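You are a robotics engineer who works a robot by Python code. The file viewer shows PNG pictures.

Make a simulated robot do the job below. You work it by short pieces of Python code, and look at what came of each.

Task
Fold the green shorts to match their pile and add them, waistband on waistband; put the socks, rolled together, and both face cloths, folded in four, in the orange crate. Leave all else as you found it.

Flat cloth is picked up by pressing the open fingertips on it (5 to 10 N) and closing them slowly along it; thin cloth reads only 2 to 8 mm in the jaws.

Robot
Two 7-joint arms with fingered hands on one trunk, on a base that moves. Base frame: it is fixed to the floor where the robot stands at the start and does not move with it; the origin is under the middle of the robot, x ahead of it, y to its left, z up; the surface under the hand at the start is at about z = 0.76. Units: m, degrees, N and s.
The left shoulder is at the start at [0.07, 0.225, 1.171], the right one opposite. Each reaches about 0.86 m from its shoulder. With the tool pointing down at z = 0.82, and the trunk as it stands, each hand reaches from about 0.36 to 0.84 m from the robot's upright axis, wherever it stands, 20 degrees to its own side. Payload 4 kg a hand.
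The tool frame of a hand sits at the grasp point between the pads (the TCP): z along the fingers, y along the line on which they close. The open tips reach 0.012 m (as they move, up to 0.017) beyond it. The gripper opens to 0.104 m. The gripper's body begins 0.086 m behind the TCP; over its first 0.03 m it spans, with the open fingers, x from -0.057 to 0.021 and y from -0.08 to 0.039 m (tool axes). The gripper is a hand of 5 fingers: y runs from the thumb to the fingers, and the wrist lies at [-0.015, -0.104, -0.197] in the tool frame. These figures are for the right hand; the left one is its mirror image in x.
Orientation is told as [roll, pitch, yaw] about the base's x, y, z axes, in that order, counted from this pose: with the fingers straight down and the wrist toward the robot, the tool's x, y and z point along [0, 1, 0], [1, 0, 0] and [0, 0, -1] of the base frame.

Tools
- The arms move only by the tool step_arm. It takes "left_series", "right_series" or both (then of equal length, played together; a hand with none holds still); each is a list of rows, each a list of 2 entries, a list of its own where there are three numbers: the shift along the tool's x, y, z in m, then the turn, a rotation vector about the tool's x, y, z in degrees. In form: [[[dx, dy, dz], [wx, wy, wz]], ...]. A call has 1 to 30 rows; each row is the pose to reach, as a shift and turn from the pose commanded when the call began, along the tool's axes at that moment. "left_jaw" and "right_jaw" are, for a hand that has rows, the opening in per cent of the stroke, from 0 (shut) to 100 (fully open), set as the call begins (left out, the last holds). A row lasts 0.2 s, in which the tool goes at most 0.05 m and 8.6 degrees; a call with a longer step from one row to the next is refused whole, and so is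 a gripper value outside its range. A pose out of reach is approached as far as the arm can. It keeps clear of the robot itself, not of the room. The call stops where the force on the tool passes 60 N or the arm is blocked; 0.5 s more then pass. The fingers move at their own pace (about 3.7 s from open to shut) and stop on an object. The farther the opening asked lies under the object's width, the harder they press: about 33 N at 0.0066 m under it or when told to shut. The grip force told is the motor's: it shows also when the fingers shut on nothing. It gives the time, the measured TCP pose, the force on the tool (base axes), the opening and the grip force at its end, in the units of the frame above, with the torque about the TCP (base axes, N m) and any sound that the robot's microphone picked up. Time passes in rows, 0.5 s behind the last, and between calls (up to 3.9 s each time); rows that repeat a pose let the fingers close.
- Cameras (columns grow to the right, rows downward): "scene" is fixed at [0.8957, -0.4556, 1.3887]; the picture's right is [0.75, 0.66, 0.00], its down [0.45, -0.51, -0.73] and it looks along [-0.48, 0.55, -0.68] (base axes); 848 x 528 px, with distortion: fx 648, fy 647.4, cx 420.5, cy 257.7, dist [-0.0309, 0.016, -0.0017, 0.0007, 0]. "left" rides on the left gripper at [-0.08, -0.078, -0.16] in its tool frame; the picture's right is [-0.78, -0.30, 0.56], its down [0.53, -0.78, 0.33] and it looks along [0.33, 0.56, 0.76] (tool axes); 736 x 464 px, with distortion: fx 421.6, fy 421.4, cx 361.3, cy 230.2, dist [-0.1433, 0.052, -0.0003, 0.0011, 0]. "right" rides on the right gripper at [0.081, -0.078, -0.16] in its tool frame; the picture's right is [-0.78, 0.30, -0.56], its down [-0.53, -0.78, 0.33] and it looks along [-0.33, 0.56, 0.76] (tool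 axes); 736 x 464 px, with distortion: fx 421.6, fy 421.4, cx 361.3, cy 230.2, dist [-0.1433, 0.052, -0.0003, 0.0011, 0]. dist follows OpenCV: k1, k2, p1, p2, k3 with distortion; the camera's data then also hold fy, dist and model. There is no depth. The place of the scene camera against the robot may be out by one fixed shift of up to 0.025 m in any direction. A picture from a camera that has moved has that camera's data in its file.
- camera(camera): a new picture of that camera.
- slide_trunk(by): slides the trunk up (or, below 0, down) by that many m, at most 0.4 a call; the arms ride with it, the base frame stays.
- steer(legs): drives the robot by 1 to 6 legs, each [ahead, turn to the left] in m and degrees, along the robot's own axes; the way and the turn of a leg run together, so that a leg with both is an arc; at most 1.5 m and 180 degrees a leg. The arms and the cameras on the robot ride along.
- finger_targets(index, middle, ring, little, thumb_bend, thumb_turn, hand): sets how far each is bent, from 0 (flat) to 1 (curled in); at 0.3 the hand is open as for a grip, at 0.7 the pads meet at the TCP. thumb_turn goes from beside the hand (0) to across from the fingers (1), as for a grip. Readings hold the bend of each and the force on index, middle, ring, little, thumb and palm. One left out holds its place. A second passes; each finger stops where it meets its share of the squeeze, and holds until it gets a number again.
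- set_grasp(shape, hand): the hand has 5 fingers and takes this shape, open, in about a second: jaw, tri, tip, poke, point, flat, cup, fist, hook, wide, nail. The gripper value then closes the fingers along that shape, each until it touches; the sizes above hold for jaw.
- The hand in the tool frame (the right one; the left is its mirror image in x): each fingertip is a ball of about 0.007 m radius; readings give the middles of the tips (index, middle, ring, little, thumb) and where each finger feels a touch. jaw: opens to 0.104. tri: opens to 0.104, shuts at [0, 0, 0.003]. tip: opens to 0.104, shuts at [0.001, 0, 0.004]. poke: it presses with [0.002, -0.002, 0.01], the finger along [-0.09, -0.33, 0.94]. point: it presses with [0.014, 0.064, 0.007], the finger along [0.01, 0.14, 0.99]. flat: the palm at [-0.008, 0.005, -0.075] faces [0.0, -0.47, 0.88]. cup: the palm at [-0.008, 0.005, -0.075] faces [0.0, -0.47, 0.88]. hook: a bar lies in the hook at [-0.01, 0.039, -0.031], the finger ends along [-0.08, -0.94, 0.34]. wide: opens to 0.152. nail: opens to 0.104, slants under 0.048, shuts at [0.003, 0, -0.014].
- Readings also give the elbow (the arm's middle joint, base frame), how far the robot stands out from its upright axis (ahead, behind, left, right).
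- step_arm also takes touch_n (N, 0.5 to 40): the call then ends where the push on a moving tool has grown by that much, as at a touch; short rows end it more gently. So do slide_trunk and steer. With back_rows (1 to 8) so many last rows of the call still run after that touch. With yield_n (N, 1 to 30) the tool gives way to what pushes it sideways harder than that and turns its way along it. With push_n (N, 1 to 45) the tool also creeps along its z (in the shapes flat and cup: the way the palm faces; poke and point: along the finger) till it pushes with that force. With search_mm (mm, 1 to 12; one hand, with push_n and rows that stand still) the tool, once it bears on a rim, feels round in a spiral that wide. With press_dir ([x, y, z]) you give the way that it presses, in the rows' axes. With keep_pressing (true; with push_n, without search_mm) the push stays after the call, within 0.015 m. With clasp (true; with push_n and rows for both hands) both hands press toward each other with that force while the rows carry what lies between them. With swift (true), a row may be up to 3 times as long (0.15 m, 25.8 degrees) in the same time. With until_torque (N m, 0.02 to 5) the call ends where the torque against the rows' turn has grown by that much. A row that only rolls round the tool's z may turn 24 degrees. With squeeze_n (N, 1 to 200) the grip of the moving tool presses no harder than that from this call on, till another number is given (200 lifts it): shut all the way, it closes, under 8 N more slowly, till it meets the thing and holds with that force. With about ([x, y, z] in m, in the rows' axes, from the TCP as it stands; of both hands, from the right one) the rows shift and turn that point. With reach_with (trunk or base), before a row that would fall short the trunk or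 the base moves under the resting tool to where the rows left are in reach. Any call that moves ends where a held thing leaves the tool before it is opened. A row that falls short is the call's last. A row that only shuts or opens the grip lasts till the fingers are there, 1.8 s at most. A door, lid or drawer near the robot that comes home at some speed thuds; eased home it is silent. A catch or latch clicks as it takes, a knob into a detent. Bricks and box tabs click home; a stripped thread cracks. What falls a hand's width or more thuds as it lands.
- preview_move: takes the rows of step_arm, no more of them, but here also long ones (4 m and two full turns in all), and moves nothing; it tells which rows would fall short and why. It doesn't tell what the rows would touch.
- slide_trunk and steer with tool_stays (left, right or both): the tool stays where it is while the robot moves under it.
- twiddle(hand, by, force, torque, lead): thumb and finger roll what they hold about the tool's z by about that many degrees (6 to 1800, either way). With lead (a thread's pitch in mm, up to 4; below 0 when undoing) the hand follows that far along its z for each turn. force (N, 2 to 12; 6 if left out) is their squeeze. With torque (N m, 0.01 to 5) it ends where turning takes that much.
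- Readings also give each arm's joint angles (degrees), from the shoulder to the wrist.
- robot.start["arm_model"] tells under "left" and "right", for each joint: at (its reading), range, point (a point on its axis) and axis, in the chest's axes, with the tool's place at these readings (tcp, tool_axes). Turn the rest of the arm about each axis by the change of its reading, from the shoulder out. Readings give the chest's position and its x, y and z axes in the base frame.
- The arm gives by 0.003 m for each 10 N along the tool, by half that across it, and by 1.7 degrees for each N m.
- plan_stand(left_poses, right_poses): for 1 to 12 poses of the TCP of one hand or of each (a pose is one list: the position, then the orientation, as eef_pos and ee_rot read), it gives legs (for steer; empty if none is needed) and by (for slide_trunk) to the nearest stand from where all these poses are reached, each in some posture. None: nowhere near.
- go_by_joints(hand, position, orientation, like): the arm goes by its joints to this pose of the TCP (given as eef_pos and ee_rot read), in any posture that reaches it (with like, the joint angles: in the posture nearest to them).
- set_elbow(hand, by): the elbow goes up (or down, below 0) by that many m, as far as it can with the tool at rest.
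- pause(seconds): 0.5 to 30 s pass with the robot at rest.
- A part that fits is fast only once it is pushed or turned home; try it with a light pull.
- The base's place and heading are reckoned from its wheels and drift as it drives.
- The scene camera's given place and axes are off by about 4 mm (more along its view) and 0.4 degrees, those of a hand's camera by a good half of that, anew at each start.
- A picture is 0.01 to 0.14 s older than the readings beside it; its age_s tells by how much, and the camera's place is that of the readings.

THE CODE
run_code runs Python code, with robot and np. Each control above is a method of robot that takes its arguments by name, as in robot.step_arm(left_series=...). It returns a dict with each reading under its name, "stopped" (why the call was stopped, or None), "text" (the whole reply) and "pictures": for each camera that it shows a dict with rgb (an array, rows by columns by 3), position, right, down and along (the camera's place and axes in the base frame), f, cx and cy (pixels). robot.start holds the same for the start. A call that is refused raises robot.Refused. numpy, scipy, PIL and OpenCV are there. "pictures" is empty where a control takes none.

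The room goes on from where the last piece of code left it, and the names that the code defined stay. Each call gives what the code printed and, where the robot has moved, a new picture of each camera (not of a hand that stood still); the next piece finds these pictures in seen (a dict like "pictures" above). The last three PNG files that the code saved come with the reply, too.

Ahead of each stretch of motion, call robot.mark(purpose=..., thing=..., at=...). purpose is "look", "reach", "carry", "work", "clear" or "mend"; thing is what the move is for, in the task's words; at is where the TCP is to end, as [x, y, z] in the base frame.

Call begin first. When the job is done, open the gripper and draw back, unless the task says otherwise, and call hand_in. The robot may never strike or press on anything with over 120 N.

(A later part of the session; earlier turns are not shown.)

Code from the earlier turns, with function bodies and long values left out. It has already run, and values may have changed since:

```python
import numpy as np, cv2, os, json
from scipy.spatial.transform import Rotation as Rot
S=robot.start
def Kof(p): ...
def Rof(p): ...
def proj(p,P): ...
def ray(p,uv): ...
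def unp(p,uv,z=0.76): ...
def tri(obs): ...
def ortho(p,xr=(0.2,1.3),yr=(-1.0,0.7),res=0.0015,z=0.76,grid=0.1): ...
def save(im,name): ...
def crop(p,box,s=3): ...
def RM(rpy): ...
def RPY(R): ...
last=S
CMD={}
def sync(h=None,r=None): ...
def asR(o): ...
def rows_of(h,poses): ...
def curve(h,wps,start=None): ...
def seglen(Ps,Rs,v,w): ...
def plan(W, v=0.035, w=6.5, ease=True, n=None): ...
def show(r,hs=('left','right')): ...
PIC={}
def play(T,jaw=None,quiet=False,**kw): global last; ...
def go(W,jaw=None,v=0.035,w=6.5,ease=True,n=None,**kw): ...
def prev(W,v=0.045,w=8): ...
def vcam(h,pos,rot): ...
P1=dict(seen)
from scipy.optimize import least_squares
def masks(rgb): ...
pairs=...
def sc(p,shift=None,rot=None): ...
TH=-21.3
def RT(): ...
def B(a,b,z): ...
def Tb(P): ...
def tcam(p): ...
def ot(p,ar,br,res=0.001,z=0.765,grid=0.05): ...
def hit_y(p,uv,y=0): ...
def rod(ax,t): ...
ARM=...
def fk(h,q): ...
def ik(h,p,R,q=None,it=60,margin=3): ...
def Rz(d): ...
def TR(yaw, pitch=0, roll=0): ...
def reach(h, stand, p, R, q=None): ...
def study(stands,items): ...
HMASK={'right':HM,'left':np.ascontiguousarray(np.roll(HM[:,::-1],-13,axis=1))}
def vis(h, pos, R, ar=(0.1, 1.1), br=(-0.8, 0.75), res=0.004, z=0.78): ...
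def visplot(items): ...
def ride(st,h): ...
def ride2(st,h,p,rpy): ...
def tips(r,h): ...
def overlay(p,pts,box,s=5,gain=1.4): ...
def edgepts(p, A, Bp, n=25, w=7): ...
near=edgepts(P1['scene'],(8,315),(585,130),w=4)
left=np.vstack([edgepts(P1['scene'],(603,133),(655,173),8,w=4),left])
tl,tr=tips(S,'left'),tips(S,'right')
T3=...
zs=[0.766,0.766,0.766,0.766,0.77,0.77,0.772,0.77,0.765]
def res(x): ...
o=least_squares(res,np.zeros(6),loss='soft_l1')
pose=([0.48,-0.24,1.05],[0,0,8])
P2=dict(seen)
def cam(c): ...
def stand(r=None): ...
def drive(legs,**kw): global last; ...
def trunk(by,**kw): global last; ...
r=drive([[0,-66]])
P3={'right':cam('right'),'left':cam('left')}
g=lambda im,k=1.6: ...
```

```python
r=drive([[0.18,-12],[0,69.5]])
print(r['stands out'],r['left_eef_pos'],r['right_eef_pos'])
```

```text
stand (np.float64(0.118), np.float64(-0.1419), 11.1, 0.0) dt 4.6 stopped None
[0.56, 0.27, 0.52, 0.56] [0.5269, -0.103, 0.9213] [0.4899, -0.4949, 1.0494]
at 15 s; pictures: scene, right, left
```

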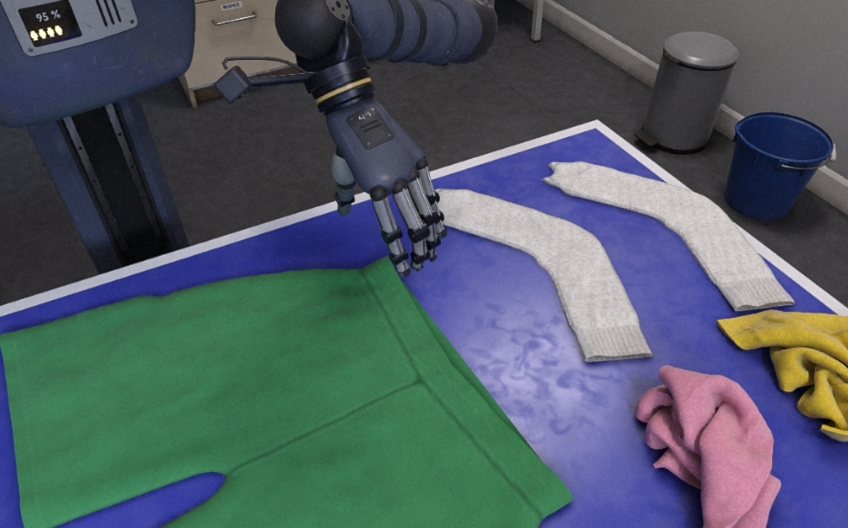

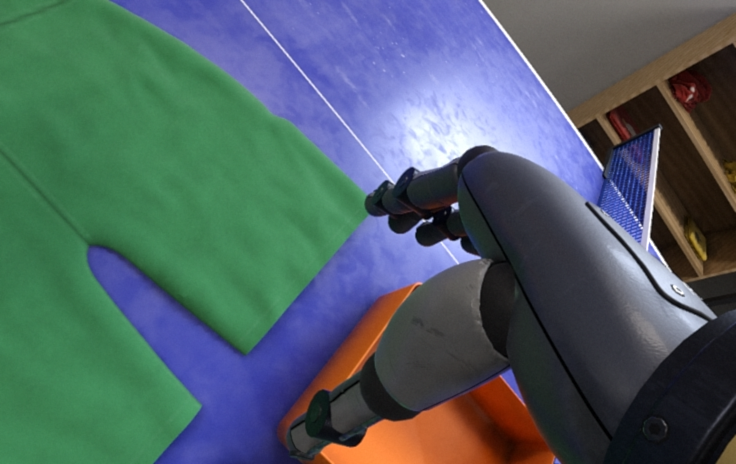

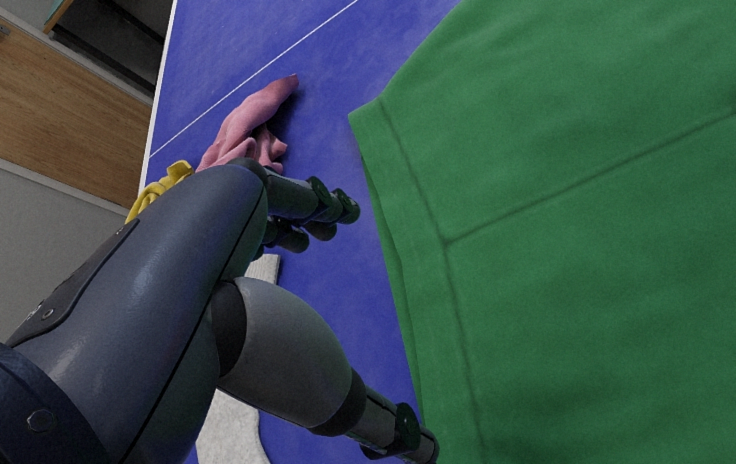

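```python
P4=dict(seen)
TH0=-21.3; OFF=np.zeros(3)
def B(a,b,z): return RT()@(np.array([a,b,z],float)-OFF)
def Tb(P): return np.array(P,float)@RT()+OFF
def tcam(p,th=None,off=None):
    if p.get('tab'): return p
    q=dict(p); Z=Rz(TH if th is None else th); o=OFF if off is None else off
    q['position']=p['position']@Z+o
    for k in ('right','down','along'): q[k]=p[k]@Z
    q['tab']=True; return q
def ts(p): return tcam(sc(p),TH0,np.zeros(3))
def t0(p): return tcam(p,TH0,np.zeros(3))
def U(p,uv,z=0.765): return unp(tcam(p),uv,z)
def relocate(pts=(),lines=()):
    # pts: (pic,uv,z,(a,b)); lines: (pic,uvs,axis,value)
    global TH,OFF
    def f(x):
        o=np.r_[x[1:],0]; e=[]
        for p,uv,z,ab in pts: e+=list((unp(tcam(p,x[0],o),uv,z)[0,:2]-ab)/0.003)
        for p,uv,ax,val in lines: e+=list((unp(tcam(p,x[0],o),uv,0.76)[:,ax]-val)/0.003)
        return np.r_[e,(x[0]-TH)/2,(x[1:]-OFF[:2])/0.03]
    o=least_squares(f,np.r_[TH,OFF[:2]],loss='soft_l1'); TH=o.x[0]; OFF=np.r_[o.x[1:],0]; print('TH',round(TH,2),'OFF',OFF,'res mm',(o.fun[:-3]*3).round(1))
ref=lambda p,uv,z: unp(t0(p),uv,z)[0,:2]
relocate([(P4['left'],(445,244),0.772,ref(P2['right'],(192,199),0.772)),(P4['left'],(348,115),0.77,ref(P2['right'],(290,106),0.77)),
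          (P4['right'],(201,406),0.77,ref(P1['right'],(107,340),0.77)),(P4['right'],(247,354),0.77,ref(P1['right'],(72,290),0.77))],
         [(P4['right'],[(242,0),(390,178)],0,1.0175),(P4['left'],[(358,0),(150,156)],0,1.0175)])
print(stand())
def mosaic(cams,ar,br,res=0.001,z=0.765,grid=0.05):
    out=None
    for h,c in cams:
        c=tcam(c); im=ortho(c,ar,br,res,z,grid)
        mk=np.full_like(c['rgb'],255) if h not in HMASK else np.repeat((255-HMASK[h])[...,None],3,2)
        m=ortho(dict(c,rgb=mk),ar,br,res,z,0)[...,0]>250
        if out is None: out=im.copy(); done=m.copy()
        else: out[m&~done]=im[m&~done]; done|=m
    return out
save(mosaic([('right',P4['right']),('left',P4['left']),('s',ts(P4['scene']))],(0.22,1.05),(-0.45,0.35),0.0008,0.77),'o1')
```

```text
TH -21.12 OFF [-0.0047  0.0026  0.    ] res mm [-5.2 -1.9 -4.  -0.7 -1.1  2.1  2.5  0.6  2.2  2.5 -2.6  3.9]
(np.float64(0.1129), np.float64(-0.1397), np.float64(10.92), 0.0)
at 15 s; pictures: o1.png
```

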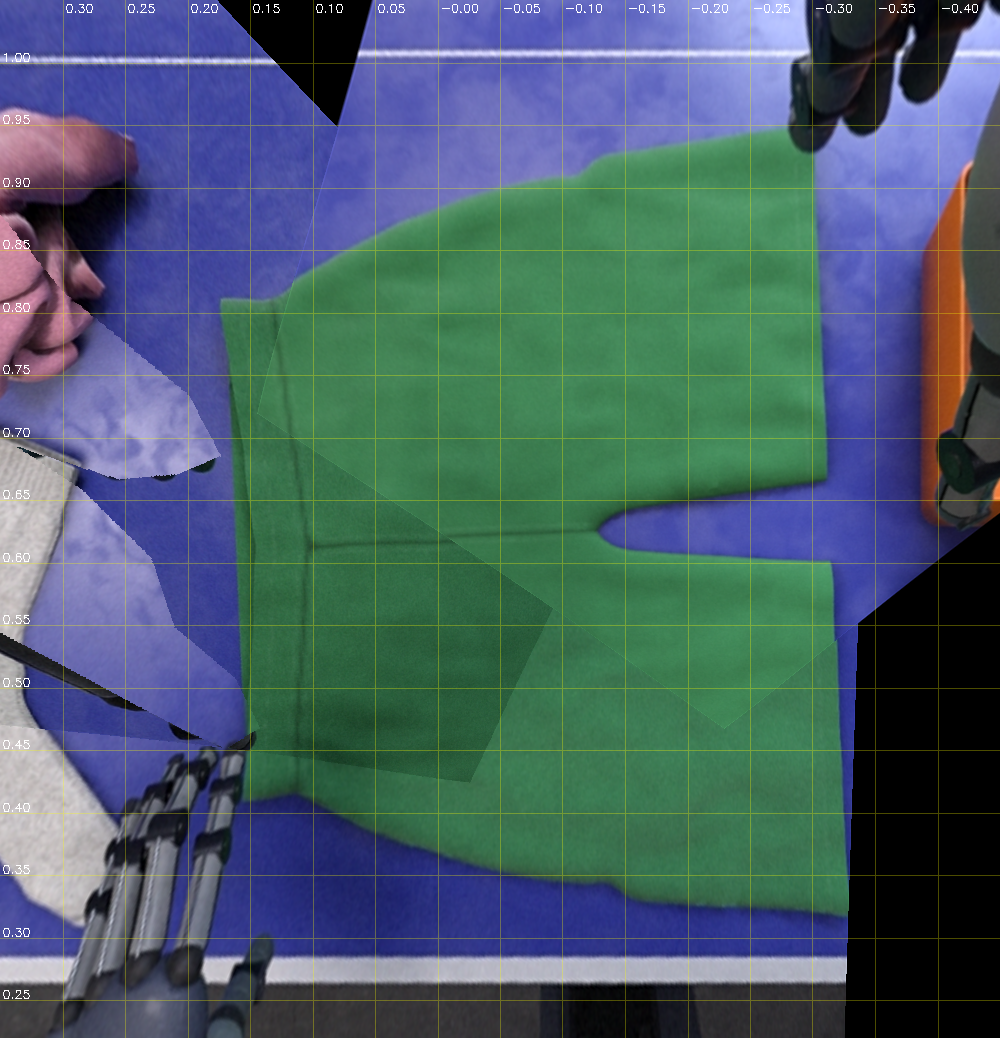

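```python
def TP(a,b,z,yaw=0,pitch=0,roll=0): return (B(a,b,z),RT()@TR(yaw,pitch,roll))
def where(h,r=None):
    r=r or last; R=RT().T@RM(r[h+'_ee_rot']); return Tb(r[h+'_eef_pos']).round(4),RPY(R).round(1)
def mark(purpose,thing,pose): robot.mark(purpose=purpose,thing=thing,at=[round(float(x),3) for x in (pose[0] if isinstance(pose,tuple) else pose)])
W={'left':[TP(0.803,0.125,0.825,3)],'right':[TP(0.930,-0.25,0.825,3)]}
mark('reach','green shorts',W['right'][0])
trunk(-0.07)
r=prev(W)
if 'fall short' not in r['text']:
    r=go(W,jaw={'left':66,'right':66}); print(r['left_joint angles'],r['right_joint angles'],r['left_elbow'],r['right_elbow'],r['right_fingertips'],stand())
```

```text
stand (np.float64(0.1129), np.float64(-0.1397), np.float64(10.92), -0.07) stopped None
right hand would fall short: row 6, 7, 8 (row 6: joint 1, 2 at its end (1 is at the shoulder); short by 0.016 m and 1.0 degrees; another posture of the arm reaches the last pose; with reach_with the robot looks for a place from which the rows are in reach)
left fingertips at the last pose, as now bent (base frame): [[0.851, -0.199, 0.821], [0.857, -0.184, 0.82], [0.863, -0.168, 0.824], [0.865, -0.153, 0.843], [0.741, -0.157, 0.823]]
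right fingertips at the last pose, as now bent (base frame): [[0.838, -0.585, 0.821], [0.834, -0.601, 0.82], [0.828, -0.617, 0.824], [0.822, -0.631, 0.843], [0.725, -0.554, 0.822]]
at 16 s; pictures: scene, right, left
```

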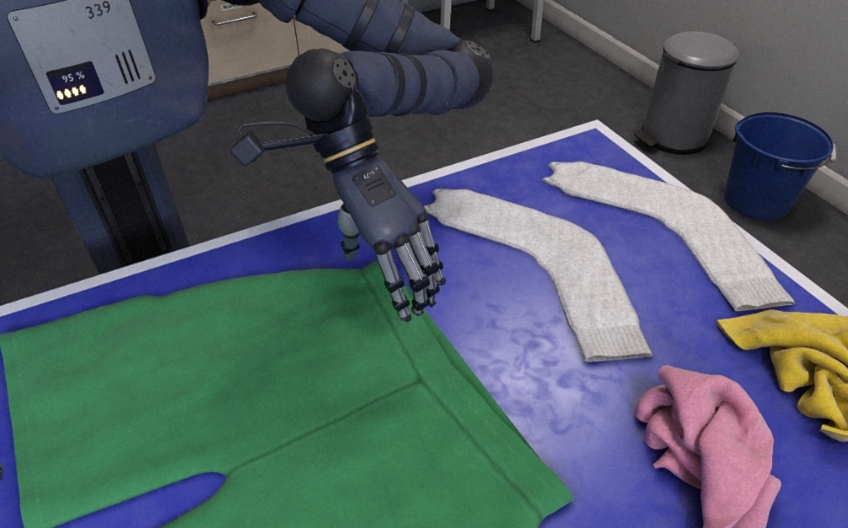

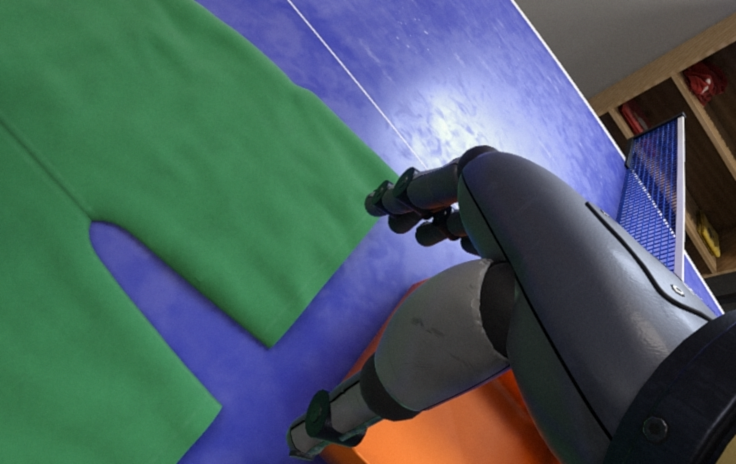

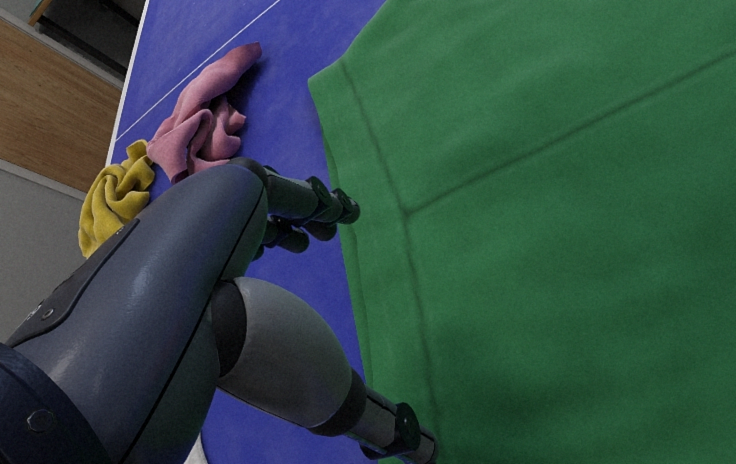

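```python
def chest(r=None):
    r=r or last; return np.array(r['chest position']),np.array(r['chest axes']).T
print(last['chest position'],last['chest axes'],last['robot x, y, heading'])
def ikb(h,pose,q=None):
    c,Z=chest(); q,e,el=ik(h,Z.T@(pose[0]-c),Z.T@asR(pose[1]),None if q is None else np.radians(q)); return np.degrees(q).round(1),round(e,4),Tb(Z@el+c).round(3)
def jpath(h,q1,n=11):
    c,Z=chest(); q0=np.array(last[h+'_joint angles'])
    for t in np.linspace(0,1,n):
        p,R,ps,_=fk(h,np.radians(q0+(q1-q0)*t)); print(Tb(Z@p+c).round(3),RPY(RT().T@Z@R).round(0),Tb(Z@ps[3]+c).round(3))
print(last['right_joint angles'],where('right'))
tg=TP(0.90,-0.25,0.86,3); q,e,el=ikb('right',tg); print(q,e,el); jpath('right',q)
```

```text
[0.0591, -0.1742, 1.101] [[0.9845, -0.1752, 0.0002], [0.1752, 0.9845, 0.0], [-0.0002, 0.0, 1.0]] [0.0584, -0.1751, -10.2]
[-26.5, 126.5, 29.9, 127.4, 81.0, -46.1, 61.8] (array([ 0.6304, -0.2825,  0.98  ]), array([ 0. , -0.2, 18.9]))
[ 62.4  20.3 -33.6  58.4  26.6 -74.9  23.4] 0.0 [ 0.525 -0.394  0.971]
[ 0.63  -0.282  0.981] [ 0. -0. 19.] [ 0.379 -0.58   1.276]
[ 0.69  -0.365  1.022] [ 1. -9.  8.] [ 0.343 -0.622  1.24 ]
[ 0.725 -0.452  1.04 ] [  4. -15.  -2.] [ 0.318 -0.651  1.19 ]
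[ 0.745 -0.527  1.029] [  7. -17. -12.] [ 0.307 -0.665  1.132]
[ 0.761 -0.576  0.992] [ 11. -15. -19.] [ 0.312 -0.664  1.072]
[ 0.779 -0.59   0.94 ] [ 13. -12. -22.] [ 0.333 -0.647  1.017]
[ 0.805 -0.567  0.887] [ 14.  -8. -22.] [ 0.366 -0.616  0.973]
[ 0.834 -0.512  0.846] [ 13.  -4. -19.] [ 0.408 -0.573  0.945]
[ 0.864 -0.434  0.827] [ 11.  -1. -13.] [ 0.452 -0.519  0.935]
[ 0.887 -0.343  0.832] [ 7.  0. -5.] [ 0.493 -0.459  0.944]
[ 0.9  -0.25  0.86] [-0. -0.  3.] [ 0.525 -0.394  0.971]
at 16 s; pictures: none, as the robot has not moved
```

```python
def ik_sw(h,pose,qs):
    c,Z=chest(); A=ARM[h]; p=Z.T@(pose[0]-c); R=Z.T@asR(pose[1]); q=np.radians(qs)
    for k in range(60):
        t,Rr,ps,ax=fk(h,q); e=np.r_[p-t,0.2*Rot.from_matrix(R@Rr.T).as_rotvec()]; J=np.vstack([np.cross(ax,t-ps).T,0.2*ax.T])
        dq=J.T@np.linalg.solve(J@J.T+1e-4*np.eye(6),e); q=np.clip(q+dq*min(1,0.3/max(abs(dq).max(),1e-9)),A['lim'][:,0]+.05,A['lim'][:,1]-.05)
    return np.degrees(q),np.linalg.norm(e)
def jstats(h,q1):
    c,Z=chest(); q0=np.array(last[h+'_joint angles']); Pp=np.array([Tb(Z@fk(h,np.radians(q0+(q1-q0)*t))[0]+c) for t in np.linspace(0,1,21)])
    d=Pp[-1]-Pp[0]; d/=np.linalg.norm(d); v=Pp-Pp[0]; dev=np.linalg.norm(v-np.outer(v@d,d),axis=1).max()
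    return round(dev,3),Pp[:,2].min().round(3),Pp[:,1].min().round(3)
for tg in (TP(0.80,-0.25,0.95,3),TP(0.86,-0.24,0.93,3),TP(0.70,-0.27,0.96,10)):
    for qs in ([62,20,-33,58,26,-75,23],[55,45,-20,80,40,-80,30],[50,65,-10,90,60,-70,40],[40,75,10,90,70,-60,40]):
        q,e=ik_sw('right',tg,qs); print(q.round(0),round(e,4),jstats('right',q))
    print()
```

```text
[ 59.  27. -29.  90.  30. -99.  32.] 0.0 (np.float64(0.252), np.float64(0.906), np.float64(-0.52))
[ 61.  31. -35.  90.  34. -97.  36.] 0.0 (np.float64(0.245), np.float64(0.906), np.float64(-0.515))
[ 66.  36. -44.  90.  41. -93.  41.] 0.0 (np.float64(0.236), np.float64(0.906), np.float64(-0.507))
[ 67.  37. -46.  90.  42. -92.  42.] 0.0 (np.float64(0.234), np.float64(0.906), np.float64(-0.505))

[ 63.  22. -32.  73.  27. -89.  27.] 0.0 (np.float64(0.293), np.float64(0.882), np.float64(-0.557))
[ 65.  25. -37.  73.  32. -87.  30.] 0.0 (np.float64(0.286), np.float64(0.881), np.float64(-0.55))
[ 69.  29. -46.  73.  38. -84.  35.] 0.0 (np.float64(0.276), np.float64(0.879), np.float64(-0.541))
[ 70.  30. -49.  73.  40. -83.  36.] 0.0 (np.float64(0.273), np.float64(0.878), np.float64(-0.539))

[  50.   36.  -23.  114.   39. -108.   34.] 0.0 (np.float64(0.19), np.float64(0.929), np.float64(-0.467))
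[  53.   40.  -29.  114.   44. -104.   39.] 0.0 (np.float64(0.184), np.float64(0.931), np.float64(-0.462))
[ 58.  47. -38. 114.  50. -99.  45.] 0.0 (np.float64(0.178), np.float64(0.933), np.float64(-0.457))
[ 60.  48. -40. 114.  51. -97.  46.] 0.0 (np.float64(0.177), np.float64(0.933), np.float64(-0.456))
at 16 s; pictures: none, as the robot has not moved
```

```python
def joints(h,pose,like=None):
    global last
    a=dict(hand=h,position=[float(x) for x in pose[0]],orientation=[float(x) for x in RPY(asR(pose[1]))])
    if like is not None: a['like']=[float(x) for x in like]
    last=robot.go_by_joints(**a); sync(h); show(last,(h,)); print(last[h+'_joint angles']); return last
tg=TP(0.72,-0.27,0.96,8); q,e=ik_sw('right',tg,[50,65,-10,90,60,-70,40]); print(q,jstats('right',q))
joints('right',tg,q)
r=prev(W)
if 'fall short' not in r['text']:
    r=go(W,jaw={'left':66,'right':66}); print(r['left_joint angles'],r['right_joint angles'],r['left_elbow'],r['right_elbow'],r['right_fingertips'],stand())
```

```text
[ 59.9311  44.9646 -39.2126 109.9184  47.7801 -98.0919  44.0096] (np.float64(0.189), np.float64(0.93), np.float64(-0.467))
right pos [ 0.5776 -0.5157  0.9606] rot [0.0, 0.2, -13.1] F [0.7, -0.5, 1.5] gap 0.1037 gf 0.0 ff [0.1, 0.0, 0.0, 0.0, 0.0, 0.0]
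t 19.8 stopped None
[59.7, 44.6, -38.4, 109.9, 47.7, -98.8, 43.6]
every row is in reach
left fingertips at the last pose, as now bent (base frame): [[0.851, -0.199, 0.821], [0.857, -0.184, 0.82], [0.863, -0.168, 0.824], [0.865, -0.153, 0.843], [0.741, -0.157, 0.823]]
right fingertips at the last pose, as now bent (base frame): [[0.838, -0.585, 0.822], [0.834, -0.601, 0.821], [0.829, -0.617, 0.825], [0.822, -0.631, 0.844], [0.725, -0.554, 0.823]]
left pos [ 0.7976 -0.1761  0.8247] rot [-0.1, 0.2, -18.0] F [-0.4, 0.3, 1.0] gap 0.0689 gf 0.0 ff [0.0, 0.0, 0.0, 0.1, 0.0, 0.0]
right pos [ 0.7815 -0.5724  0.8252] rot [0.1, 0.0, -18.2] F [0.4, 0.1, -0.1] gap 0.0686 gf 0.1 ff [0.0, 0.0, 0.0, 0.0, 0.0, 0.0]
t 22.5 stopped None
[64.2, 18.1, -53.4, 63.2, 38.9, -68.1, 27.2] [68.5, 18.8, -45.5, 42.2, 35.1, -62.6, 23.2] [0.47, 0.07, 0.973] [0.368, -0.552, 0.998] [[0.0061, 0.042, 0.004], [-0.0106, 0.0411, 0.004], [-0.0271, 0.0419, -0.0004], [-0.0419, 0.0407, -0.0121], [-0.0003, -0.0416, 0.0029]] (np.float64(0.1129), np.float64(-0.1397), np.float64(10.92), -0.07)
at 22 s; pictures: scene, right, left
```

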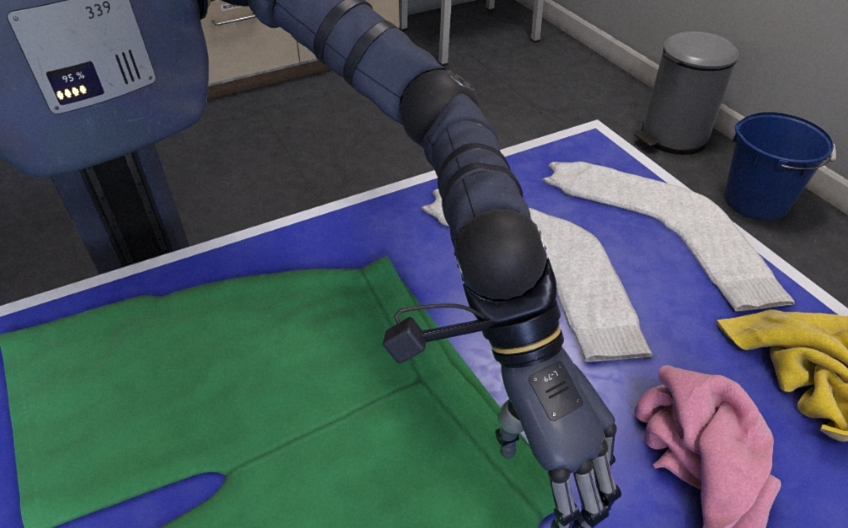

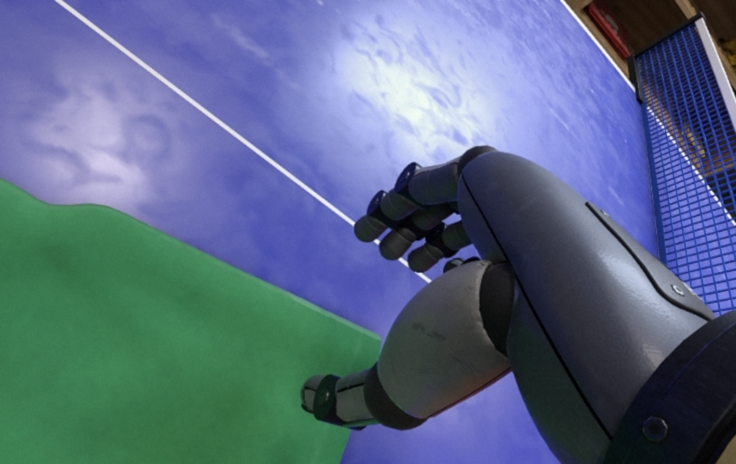

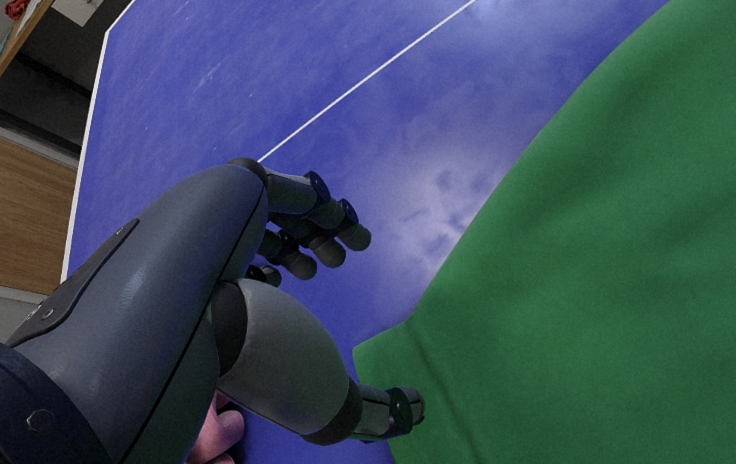

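```python
def landing(h,pic,z=0.77,half=0.1,res=0.0004,pose=None,r=None):
    r=r or last; c=Tb(r[h+'_eef_pos'] if pose is None else pose[0]); ar=(c[0]-half,c[0]+half); br=(c[1]-half,c[1]+half)
    im=ot(pic,ar,br,res,z,0.02)
    tp=tips(r,h) if pose is None else pose[0]+np.array(r[h+'_fingertips'])@asR(pose[1]).T
    for t in Tb(tp): cv2.circle(im,(int((br[1]-t[1])/res),int((ar[1]-t[0])/res)),int(0.007/res),(255,0,0),1)
    cv2.drawMarker(im,(int(half/res),int(half/res)),(255,0,0),cv2.MARKER_CROSS,12); return im
save(np.hstack([landing('left',seen['left']),landing('right',seen['right'])]),'o1')
```

```text
Traceback (most recent call last):
  File "code25", line 8, in <module>
    save(np.hstack([landing('left',seen['left']),landing('right',seen['right'])]),'o1')
         ~~~~~~~~~^^^^^^^^^^^^^^^^^^^^^^^^^^^^^^^^^^^^^^^^^^^^^^^^^^^^^^^^^^^^^^^
ValueError: all the input array dimensions except for the concatenation axis must match exactly, but along dimension 0, the array at index 0 has size 500 and the array at index 1 has size 501
at 22 s; pictures: none, as the robot has not moved
```

```python
def hs(ims):
    H=max(i.shape[0] for i in ims); return np.hstack([np.pad(i,((0,H-i.shape[0]),(0,4),(0,0))) for i in ims])
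def vs(ims):
    H=max(i.shape[1] for i in ims); return np.vstack([np.pad(i,((0,4),(0,H-i.shape[1]),(0,0))) for i in ims])
save(hs([landing('left',seen['left']),landing('right',seen['right'])]),'o1')
```

```text
at 22 s; pictures: o1.png
```

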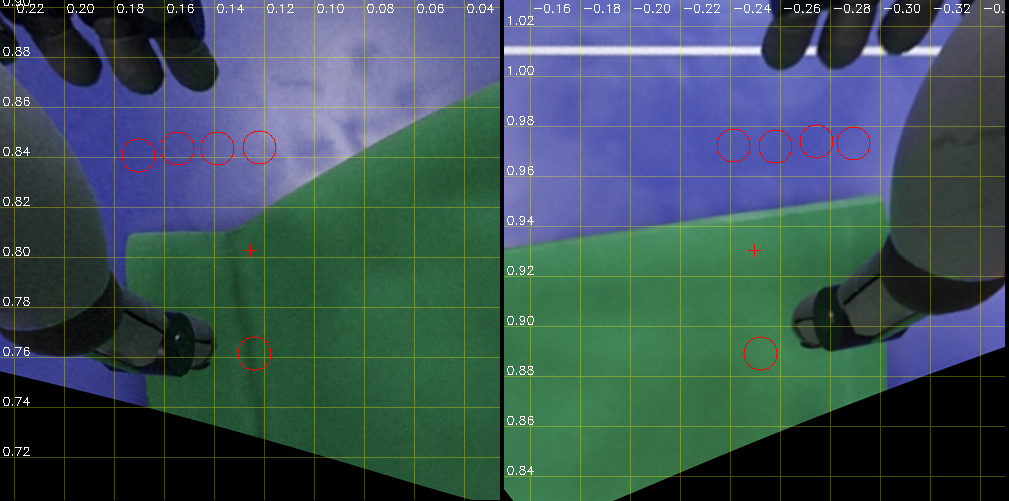

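```python
def still(hsn,n,jaw=None,**kw): return play({h:[CMD[h]]*n for h in hsn},jaw,**kw)
W={'left':[TP(0.800,0.128,0.783,3)],'right':[TP(0.930,-0.252,0.783,3)]}
mark('reach','green shorts',W['right'][0])
go(W,v=0.02,ease=False)
still(['left','right'],5,push_n=7)
print(where('left'),where('right'))
still(['left','right'],13,jaw={'left':0,'right':0},push_n=7)
print(where('left'),where('right'),last['left_fingertips'],last['right_fingertips'])
print(last['text'][-300:])
```

```text
left pos [ 0.7957 -0.1721  0.7822] rot [-0.1, 0.2, -17.9] F [0.5, 0.7, 1.3] gap 0.0689 gf 0.1 ff [0.0, 0.1, 0.0, 0.1, 0.0, 0.0]
right pos [ 0.7812 -0.5745  0.7835] rot [0.0, 0.0, -18.3] F [2.4, -0.7, 1.6] gap 0.0686 gf 0.1 ff [0.0, 0.0, 0.1, 0.0, 0.0, 0.0]
t 24.1 stopped None
left pos [ 0.7959 -0.1723  0.774 ] rot [-0.1, 0.1, -17.9] F [0.4, 1.1, 2.4] gap 0.0689 gf 0.1 ff [0.0, 0.0, 0.0, 0.0, 0.1, 0.0]
right pos [ 0.7813 -0.5742  0.7752] rot [0.0, 0.0, -18.3] F [0.3, -0.4, 1.3] gap 0.0686 gf 0.1 ff [0.0, 0.1, 0.0, 0.0, 0.0, 0.1]
t 25.5 stopped None
(array([0.7998, 0.1286, 0.774 ]), array([-0.1,  0.1,  3.2])) (array([ 0.931 , -0.2515,  0.7752]), array([0. , 0. , 2.8]))
left pos [ 0.7951 -0.1734  0.7745] rot [-0.2, 0.0, -18.0] F [-2.3, 0.5, 7.5] gap 0.0 gf 32.9 ff [0.0, 0.0, 0.1, 0.0, 0.0, 0.0]
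right pos [ 0.7809 -0.5732  0.7725] rot [0.2, -0.5, -18.2] F [0.9, 0.0, 6.2] gap 0.0 gf 33.3 ff [0.0, 0.0, 0.0, 0.0, 0.0, 0.1]
t 31.5 stopped None
(array([0.7995, 0.1273, 0.7745]), array([-0.2,  0. ,  3.1])) (array([ 0.9303, -0.2507,  0.7725]), array([ 0.2, -0.5,  2.9])) [[-0.0059, 0.0002, 0.0033], [0.0125, -0.0023, 0.0035], [0.0276, -0.0006, 0.0009], [0.0437, 0.0385, -0.0113], [-0.0001, -0.0138, 0.0016]] [[0.0075, 0.0009, 0.0042], [-0.012, -0.0019, 0.0026], [-0.027, -0.0006, 0.0011], [-0.0417, 0.039, -0.0107], [-0.0025, 0.0024, 0.0015]]
turn about the tool's z of: [30.0, -30.0]
trunk travel left (down, up): [-0.596, 0.344]
robot x, y, heading: [0.0584, -0.1751, -10.2]
stands out: [0.82, 0.27, 0.39, 0.38]
chest position: [0.0576, -0.174, 1.101]
chest axes: [[0.9845, -0.1752, 0.0018], [0.1752, 0.9845, 0.0001], [-0.0018, 0.0002, 1.0]]
at 32 s; pictures: scene, right, left
```

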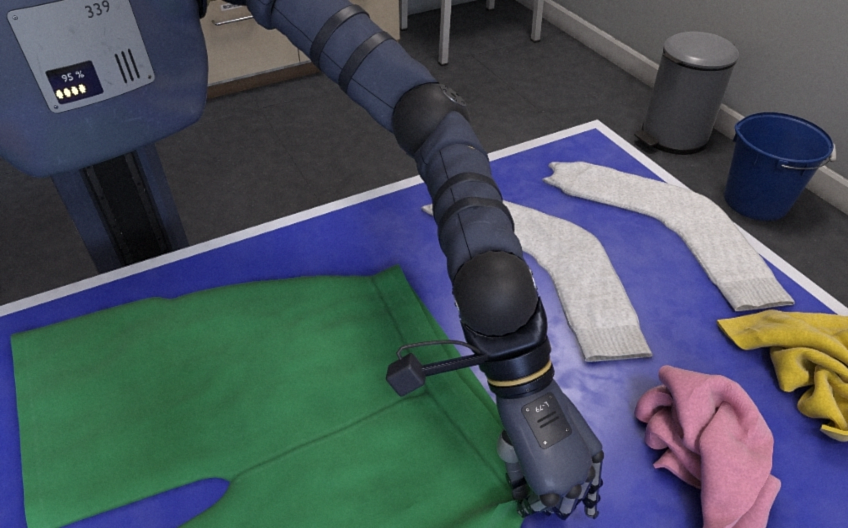

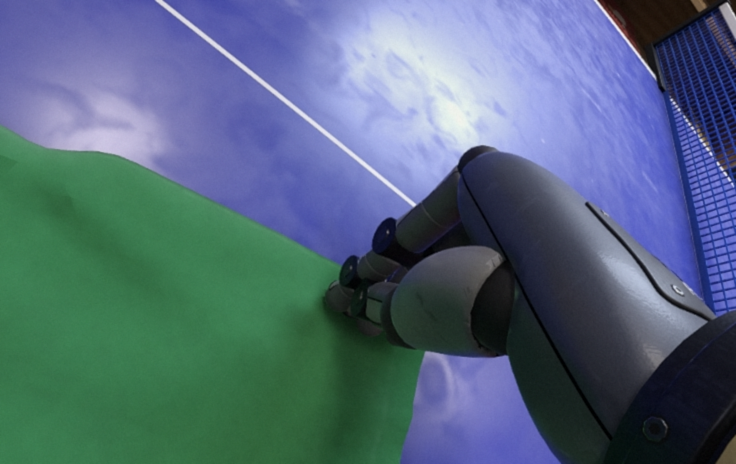

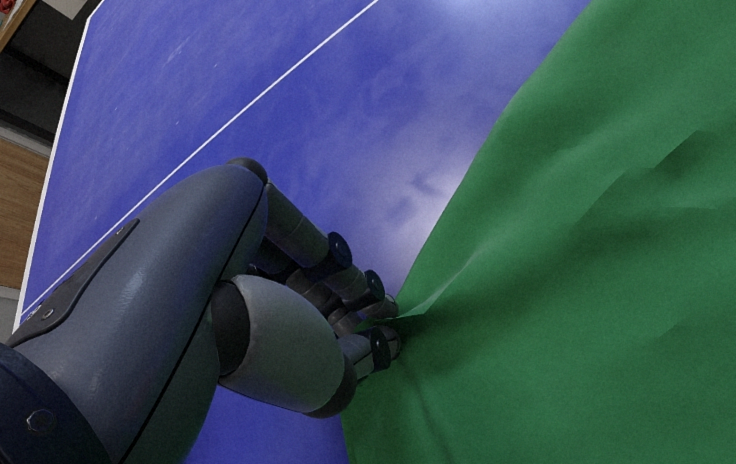

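```python
P5=dict(seen)
save(hs([g(crop(P5['left'],(310,220,480,400),4)),g(crop(P5['right'],(280,210,450,390),4))]),'c1')
save(mosaic([('s',ts(P5['scene'])),('right',P5['right']),('left',P5['left'])],(0.22,1.05),(-0.45,0.35),0.0008,0.77),'o1')
print(last['text'])
```

```text
time_s: 31.5
left_eef_pos: [0.7951, -0.1734, 0.7745]
left_ee_rot: [-0.2, 0.0, -18.0]
left_ft_force: [-2.3, 0.5, 7.5]
left_mean force: [-1.82, 0.92, 7.15]
left_wrist_torque: [-0.04, 0.37, -0.08]
left_finger_gap: 0.0
left_finger_force: 32.9
left_shape: jaw
left_bend: [0.71, 0.72, 0.72, 0.46, 0.63, 1.0]
left_finger forces: [0.0, 0.0, 0.1, 0.0, 0.0, 0.0]
left_fingertips: [[-0.0059, 0.0002, 0.0033], [0.0125, -0.0023, 0.0035], [0.0276, -0.0006, 0.0009], [0.0437, 0.0385, -0.0113], [-0.0001, -0.0138, 0.0016]]
left_joint angles: [59.9, 17.5, -53.9, 60.4, 36.7, -62.2, 26.9]
left_elbow: [0.46, 0.068, 0.951]
right_eef_pos: [0.7809, -0.5732, 0.7725]
right_ee_rot: [0.2, -0.5, -18.2]
right_ft_force: [0.9, 0.0, 6.2]
right_mean force: [0.24, -0.35, 6.34]
right_wrist_torque: [0.16, 0.33, 0.11]
right_finger_gap: 0.0
right_finger_force: 33.3
right_shape: jaw
right_bend: [0.71, 0.72, 0.72, 0.46, 0.7, 1.0]
right_finger forces: [0.0, 0.0, 0.0, 0.0, 0.0, 0.1]
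right_fingertips: [[0.0075, 0.0009, 0.0042], [-0.012, -0.0019, 0.0026], [-0.027, -0.0006, 0.0011], [-0.0417, 0.039, -0.0107], [-0.0025, 0.0024, 0.0015]]
right_joint angles: [65.3, 16.7, -45.4, 36.3, 33.9, -55.0, 22.3]
right_elbow: [0.367, -0.54, 0.98]
left joints allow a turn about the tool's z of: [50.0, -70.0]
right joints allow a turn about the tool's z of: [30.0, -30.0]
trunk travel left (down, up): [-0.596, 0.344]
robot x, y, heading: [0.0584, -0.1751, -10.2]
stands out: [0.82, 0.27, 0.39, 0.38]
chest position: [0.0576, -0.174, 1.101]
chest axes: [[0.9845, -0.1752, 0.0018], [0.1752, 0.9845, 0.0001], [-0.0018, 0.0002, 1.0]]
at 32 s; pictures: c1.png, o1.png
```

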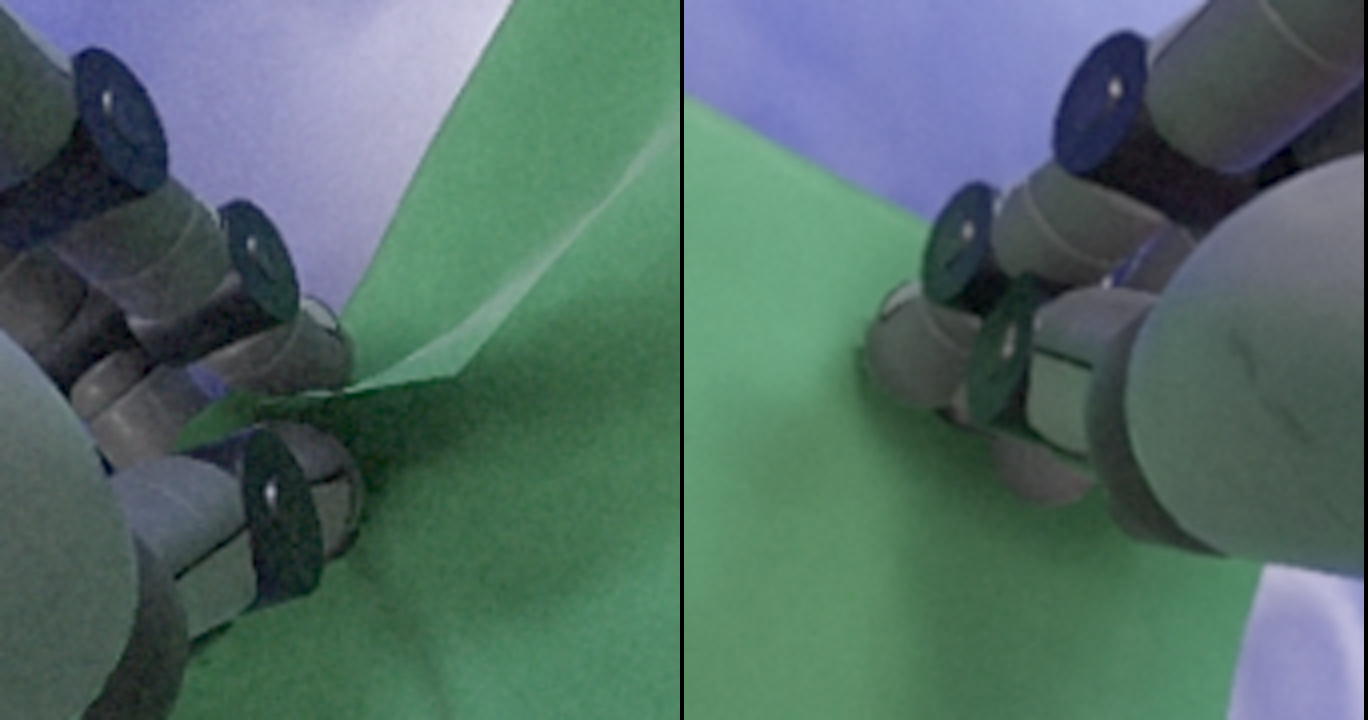

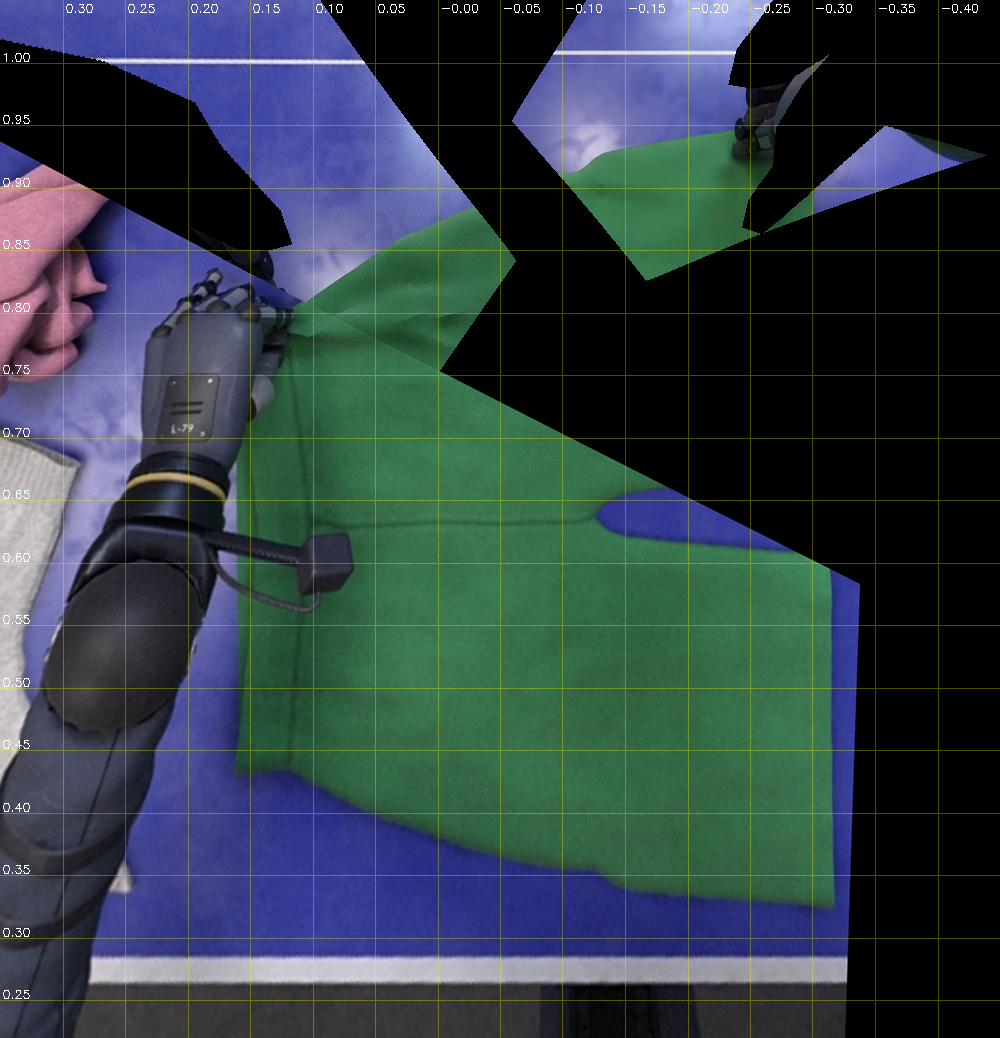

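```python
def press(hsn,F=7,tries=3):
    for i in range(tries):
        r=still(hsn,6 if i==0 else 4,push_n=F,quiet=True)
        f=[r[h+'_ft_force'][2] for h in hsn]; print('press',f,[r[h+'_eef_pos'][2] for h in hsn])
        if min(f)>F-2.2: return True
    return False
def pinch(hsn,F=7,n=10,**kw):
    r=still(hsn,n,jaw={h:0 for h in hsn},push_n=F,**kw)
    for h in hsn: print(h,where(h),r[h+'_fingertips'])
tg=TP(0.924,-0.252,0.773,3)
mark('mend','green shorts',tg)
up=TP(0.927,-0.251,0.790,3)
T=plan({'right':[up]},n=3,ease=False); T['right']+= [T['right'][-1]]*6
play(T,jaw={'right':58})
go({'right':[tg]},n=3,ease=False)
if press(['right']): pinch(['right'])
```

```text
right pos [ 0.778  -0.5725  0.7857] rot [-0.1, 0.4, -18.2] F [-0.2, -0.9, 1.5] gap 0.0583 gf 0.0 ff [0.0, 0.1, 0.1, 0.0, 0.1, 0.0]
t 35.3 stopped None
right pos [ 0.7752 -0.5729  0.772 ] rot [0.0, 0.4, -18.2] F [1.3, -1.7, 4.8] gap 0.0581 gf 0.1 ff [0.0, 0.5, 0.0, 0.1, 0.0, 0.0]
t 36.4 stopped None
press [7.5] [0.7722]
right pos [ 0.7751 -0.5709  0.7716] rot [0.1, 0.3, -18.2] F [-0.2, 0.9, 6.8] gap 0.0 gf 32.9 ff [0.0, 0.0, 0.0, 0.0, 0.1, 0.1]
t 42.4 stopped None
right (array([ 0.9241, -0.2507,  0.7716]), array([0.1, 0.3, 2.9])) [[0.0061, -0.0008, 0.0026], [-0.0094, -0.0035, 0.0038], [-0.0265, -0.0001, 0.001], [-0.0437, 0.0022, -0.0125], [0.0017, -0.0137, 0.0012]]
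at 43 s; pictures: scene, right
```

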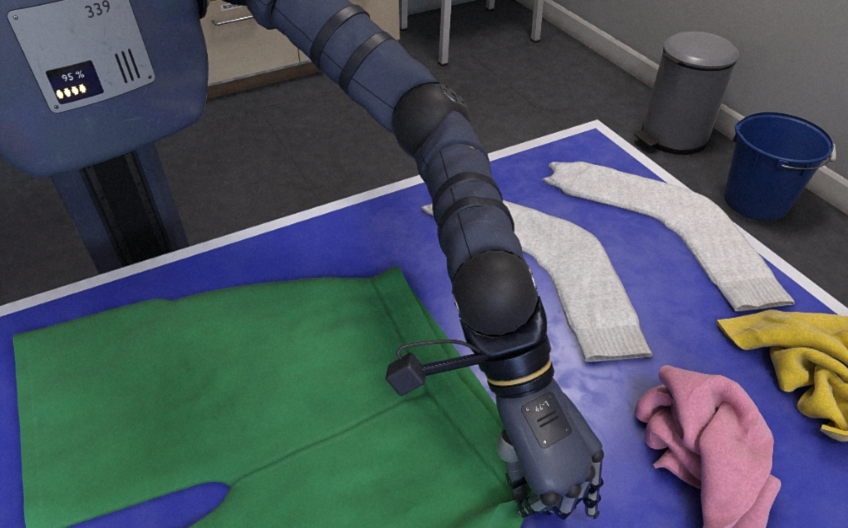

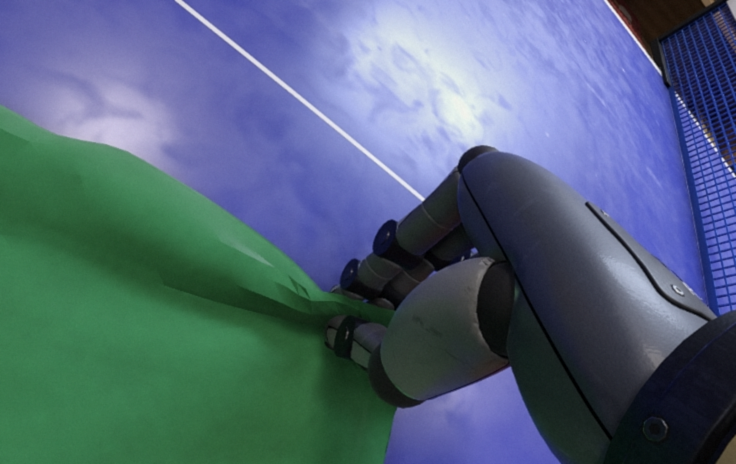

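```python
def sync(h=None,r=None):
    r=r or last
    for k in ([h] if h else ['left','right']):
        p=np.array(r[k+'_eef_pos'],float); fz=r[k+'_ft_force'][2]
        if fz>3.5: p[2]-=0.0005*fz
        CMD[k]=(p,RM(r[k+'_ee_rot']))
def play(T,jaw=None,quiet=False,**kw):
    global last
    N=len(next(iter(T.values())))
    k=int(np.ceil(N/30)); bs=[int(round(i*N/k)) for i in range(k+1)]
    for i in range(k):
        a=dict(kw)
        for h in T:
            a[h+'_series']=rows_of(h,T[h][bs[i]:bs[i+1]])
            if i==0 and jaw and h in jaw: a[h+'_jaw']=jaw[h]
        r=robot.step_arm(**a); last=r; short=False
        for h in T:
            p,R=T[h][bs[i+1]-1]; d=np.array(r[h+'_eef_pos'])-p
            if not r['stopped'] and 'push_n' not in kw and np.linalg.norm(d)>0.012: print('!! short',h,d,r['text'][:300]); short=True
            sync(h,r)
        if r['stopped'] or short: break
    if not quiet:
        for h in T: print(h,*where(h),'F',r[h+'_ft_force'],'gap',r[h+'_finger_gap'],'q',r[h+'_joint angles'])
        print('t',r['time_s'],'stopped',r['stopped'])
    return r
sync()
W={'left':[TP(0.785,0.127,0.815,3),TP(0.75,0.129,0.86,3),TP(0.70,0.135,0.885,2)],
   'right':[TP(0.895,-0.251,0.85,3),TP(0.82,-0.25,0.93,3),TP(0.72,-0.243,0.975,2)]}
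mark('work','green shorts',W['right'][-1])
r=prev(W)
if 'fall short' not in r['text']: go(W,v=0.025)
```

```text
every row is in reach
left fingertips at the last pose, as now bent (base frame): [[0.704, -0.135, 0.881], [0.708, -0.117, 0.881], [0.714, -0.104, 0.883], [0.757, -0.102, 0.895], [0.693, -0.125, 0.882]]
right fingertips at the last pose, as now bent (base frame): [[0.588, -0.486, 0.971], [0.581, -0.5, 0.971], [0.578, -0.517, 0.973], [0.575, -0.533, 0.986], [0.574, -0.486, 0.973]]
left [0.7011 0.1362 0.8835] [0.1 0.2 1.8] F [0.2, -0.3, 0.2] gap 0.0 q [59.4, 32.7, -49.1, 95.3, 42.4, -83.6, 35.4]
right [ 0.7205 -0.2443  0.974 ] [-0.5  0.1  2.1] F [0.3, -1.1, -0.3] gap 0.0 q [62.6, 37.7, -39.5, 108.5, 41.8, -106.3, 49.3]
t 46.9 stopped None
at 47 s; pictures: scene, right, left
```

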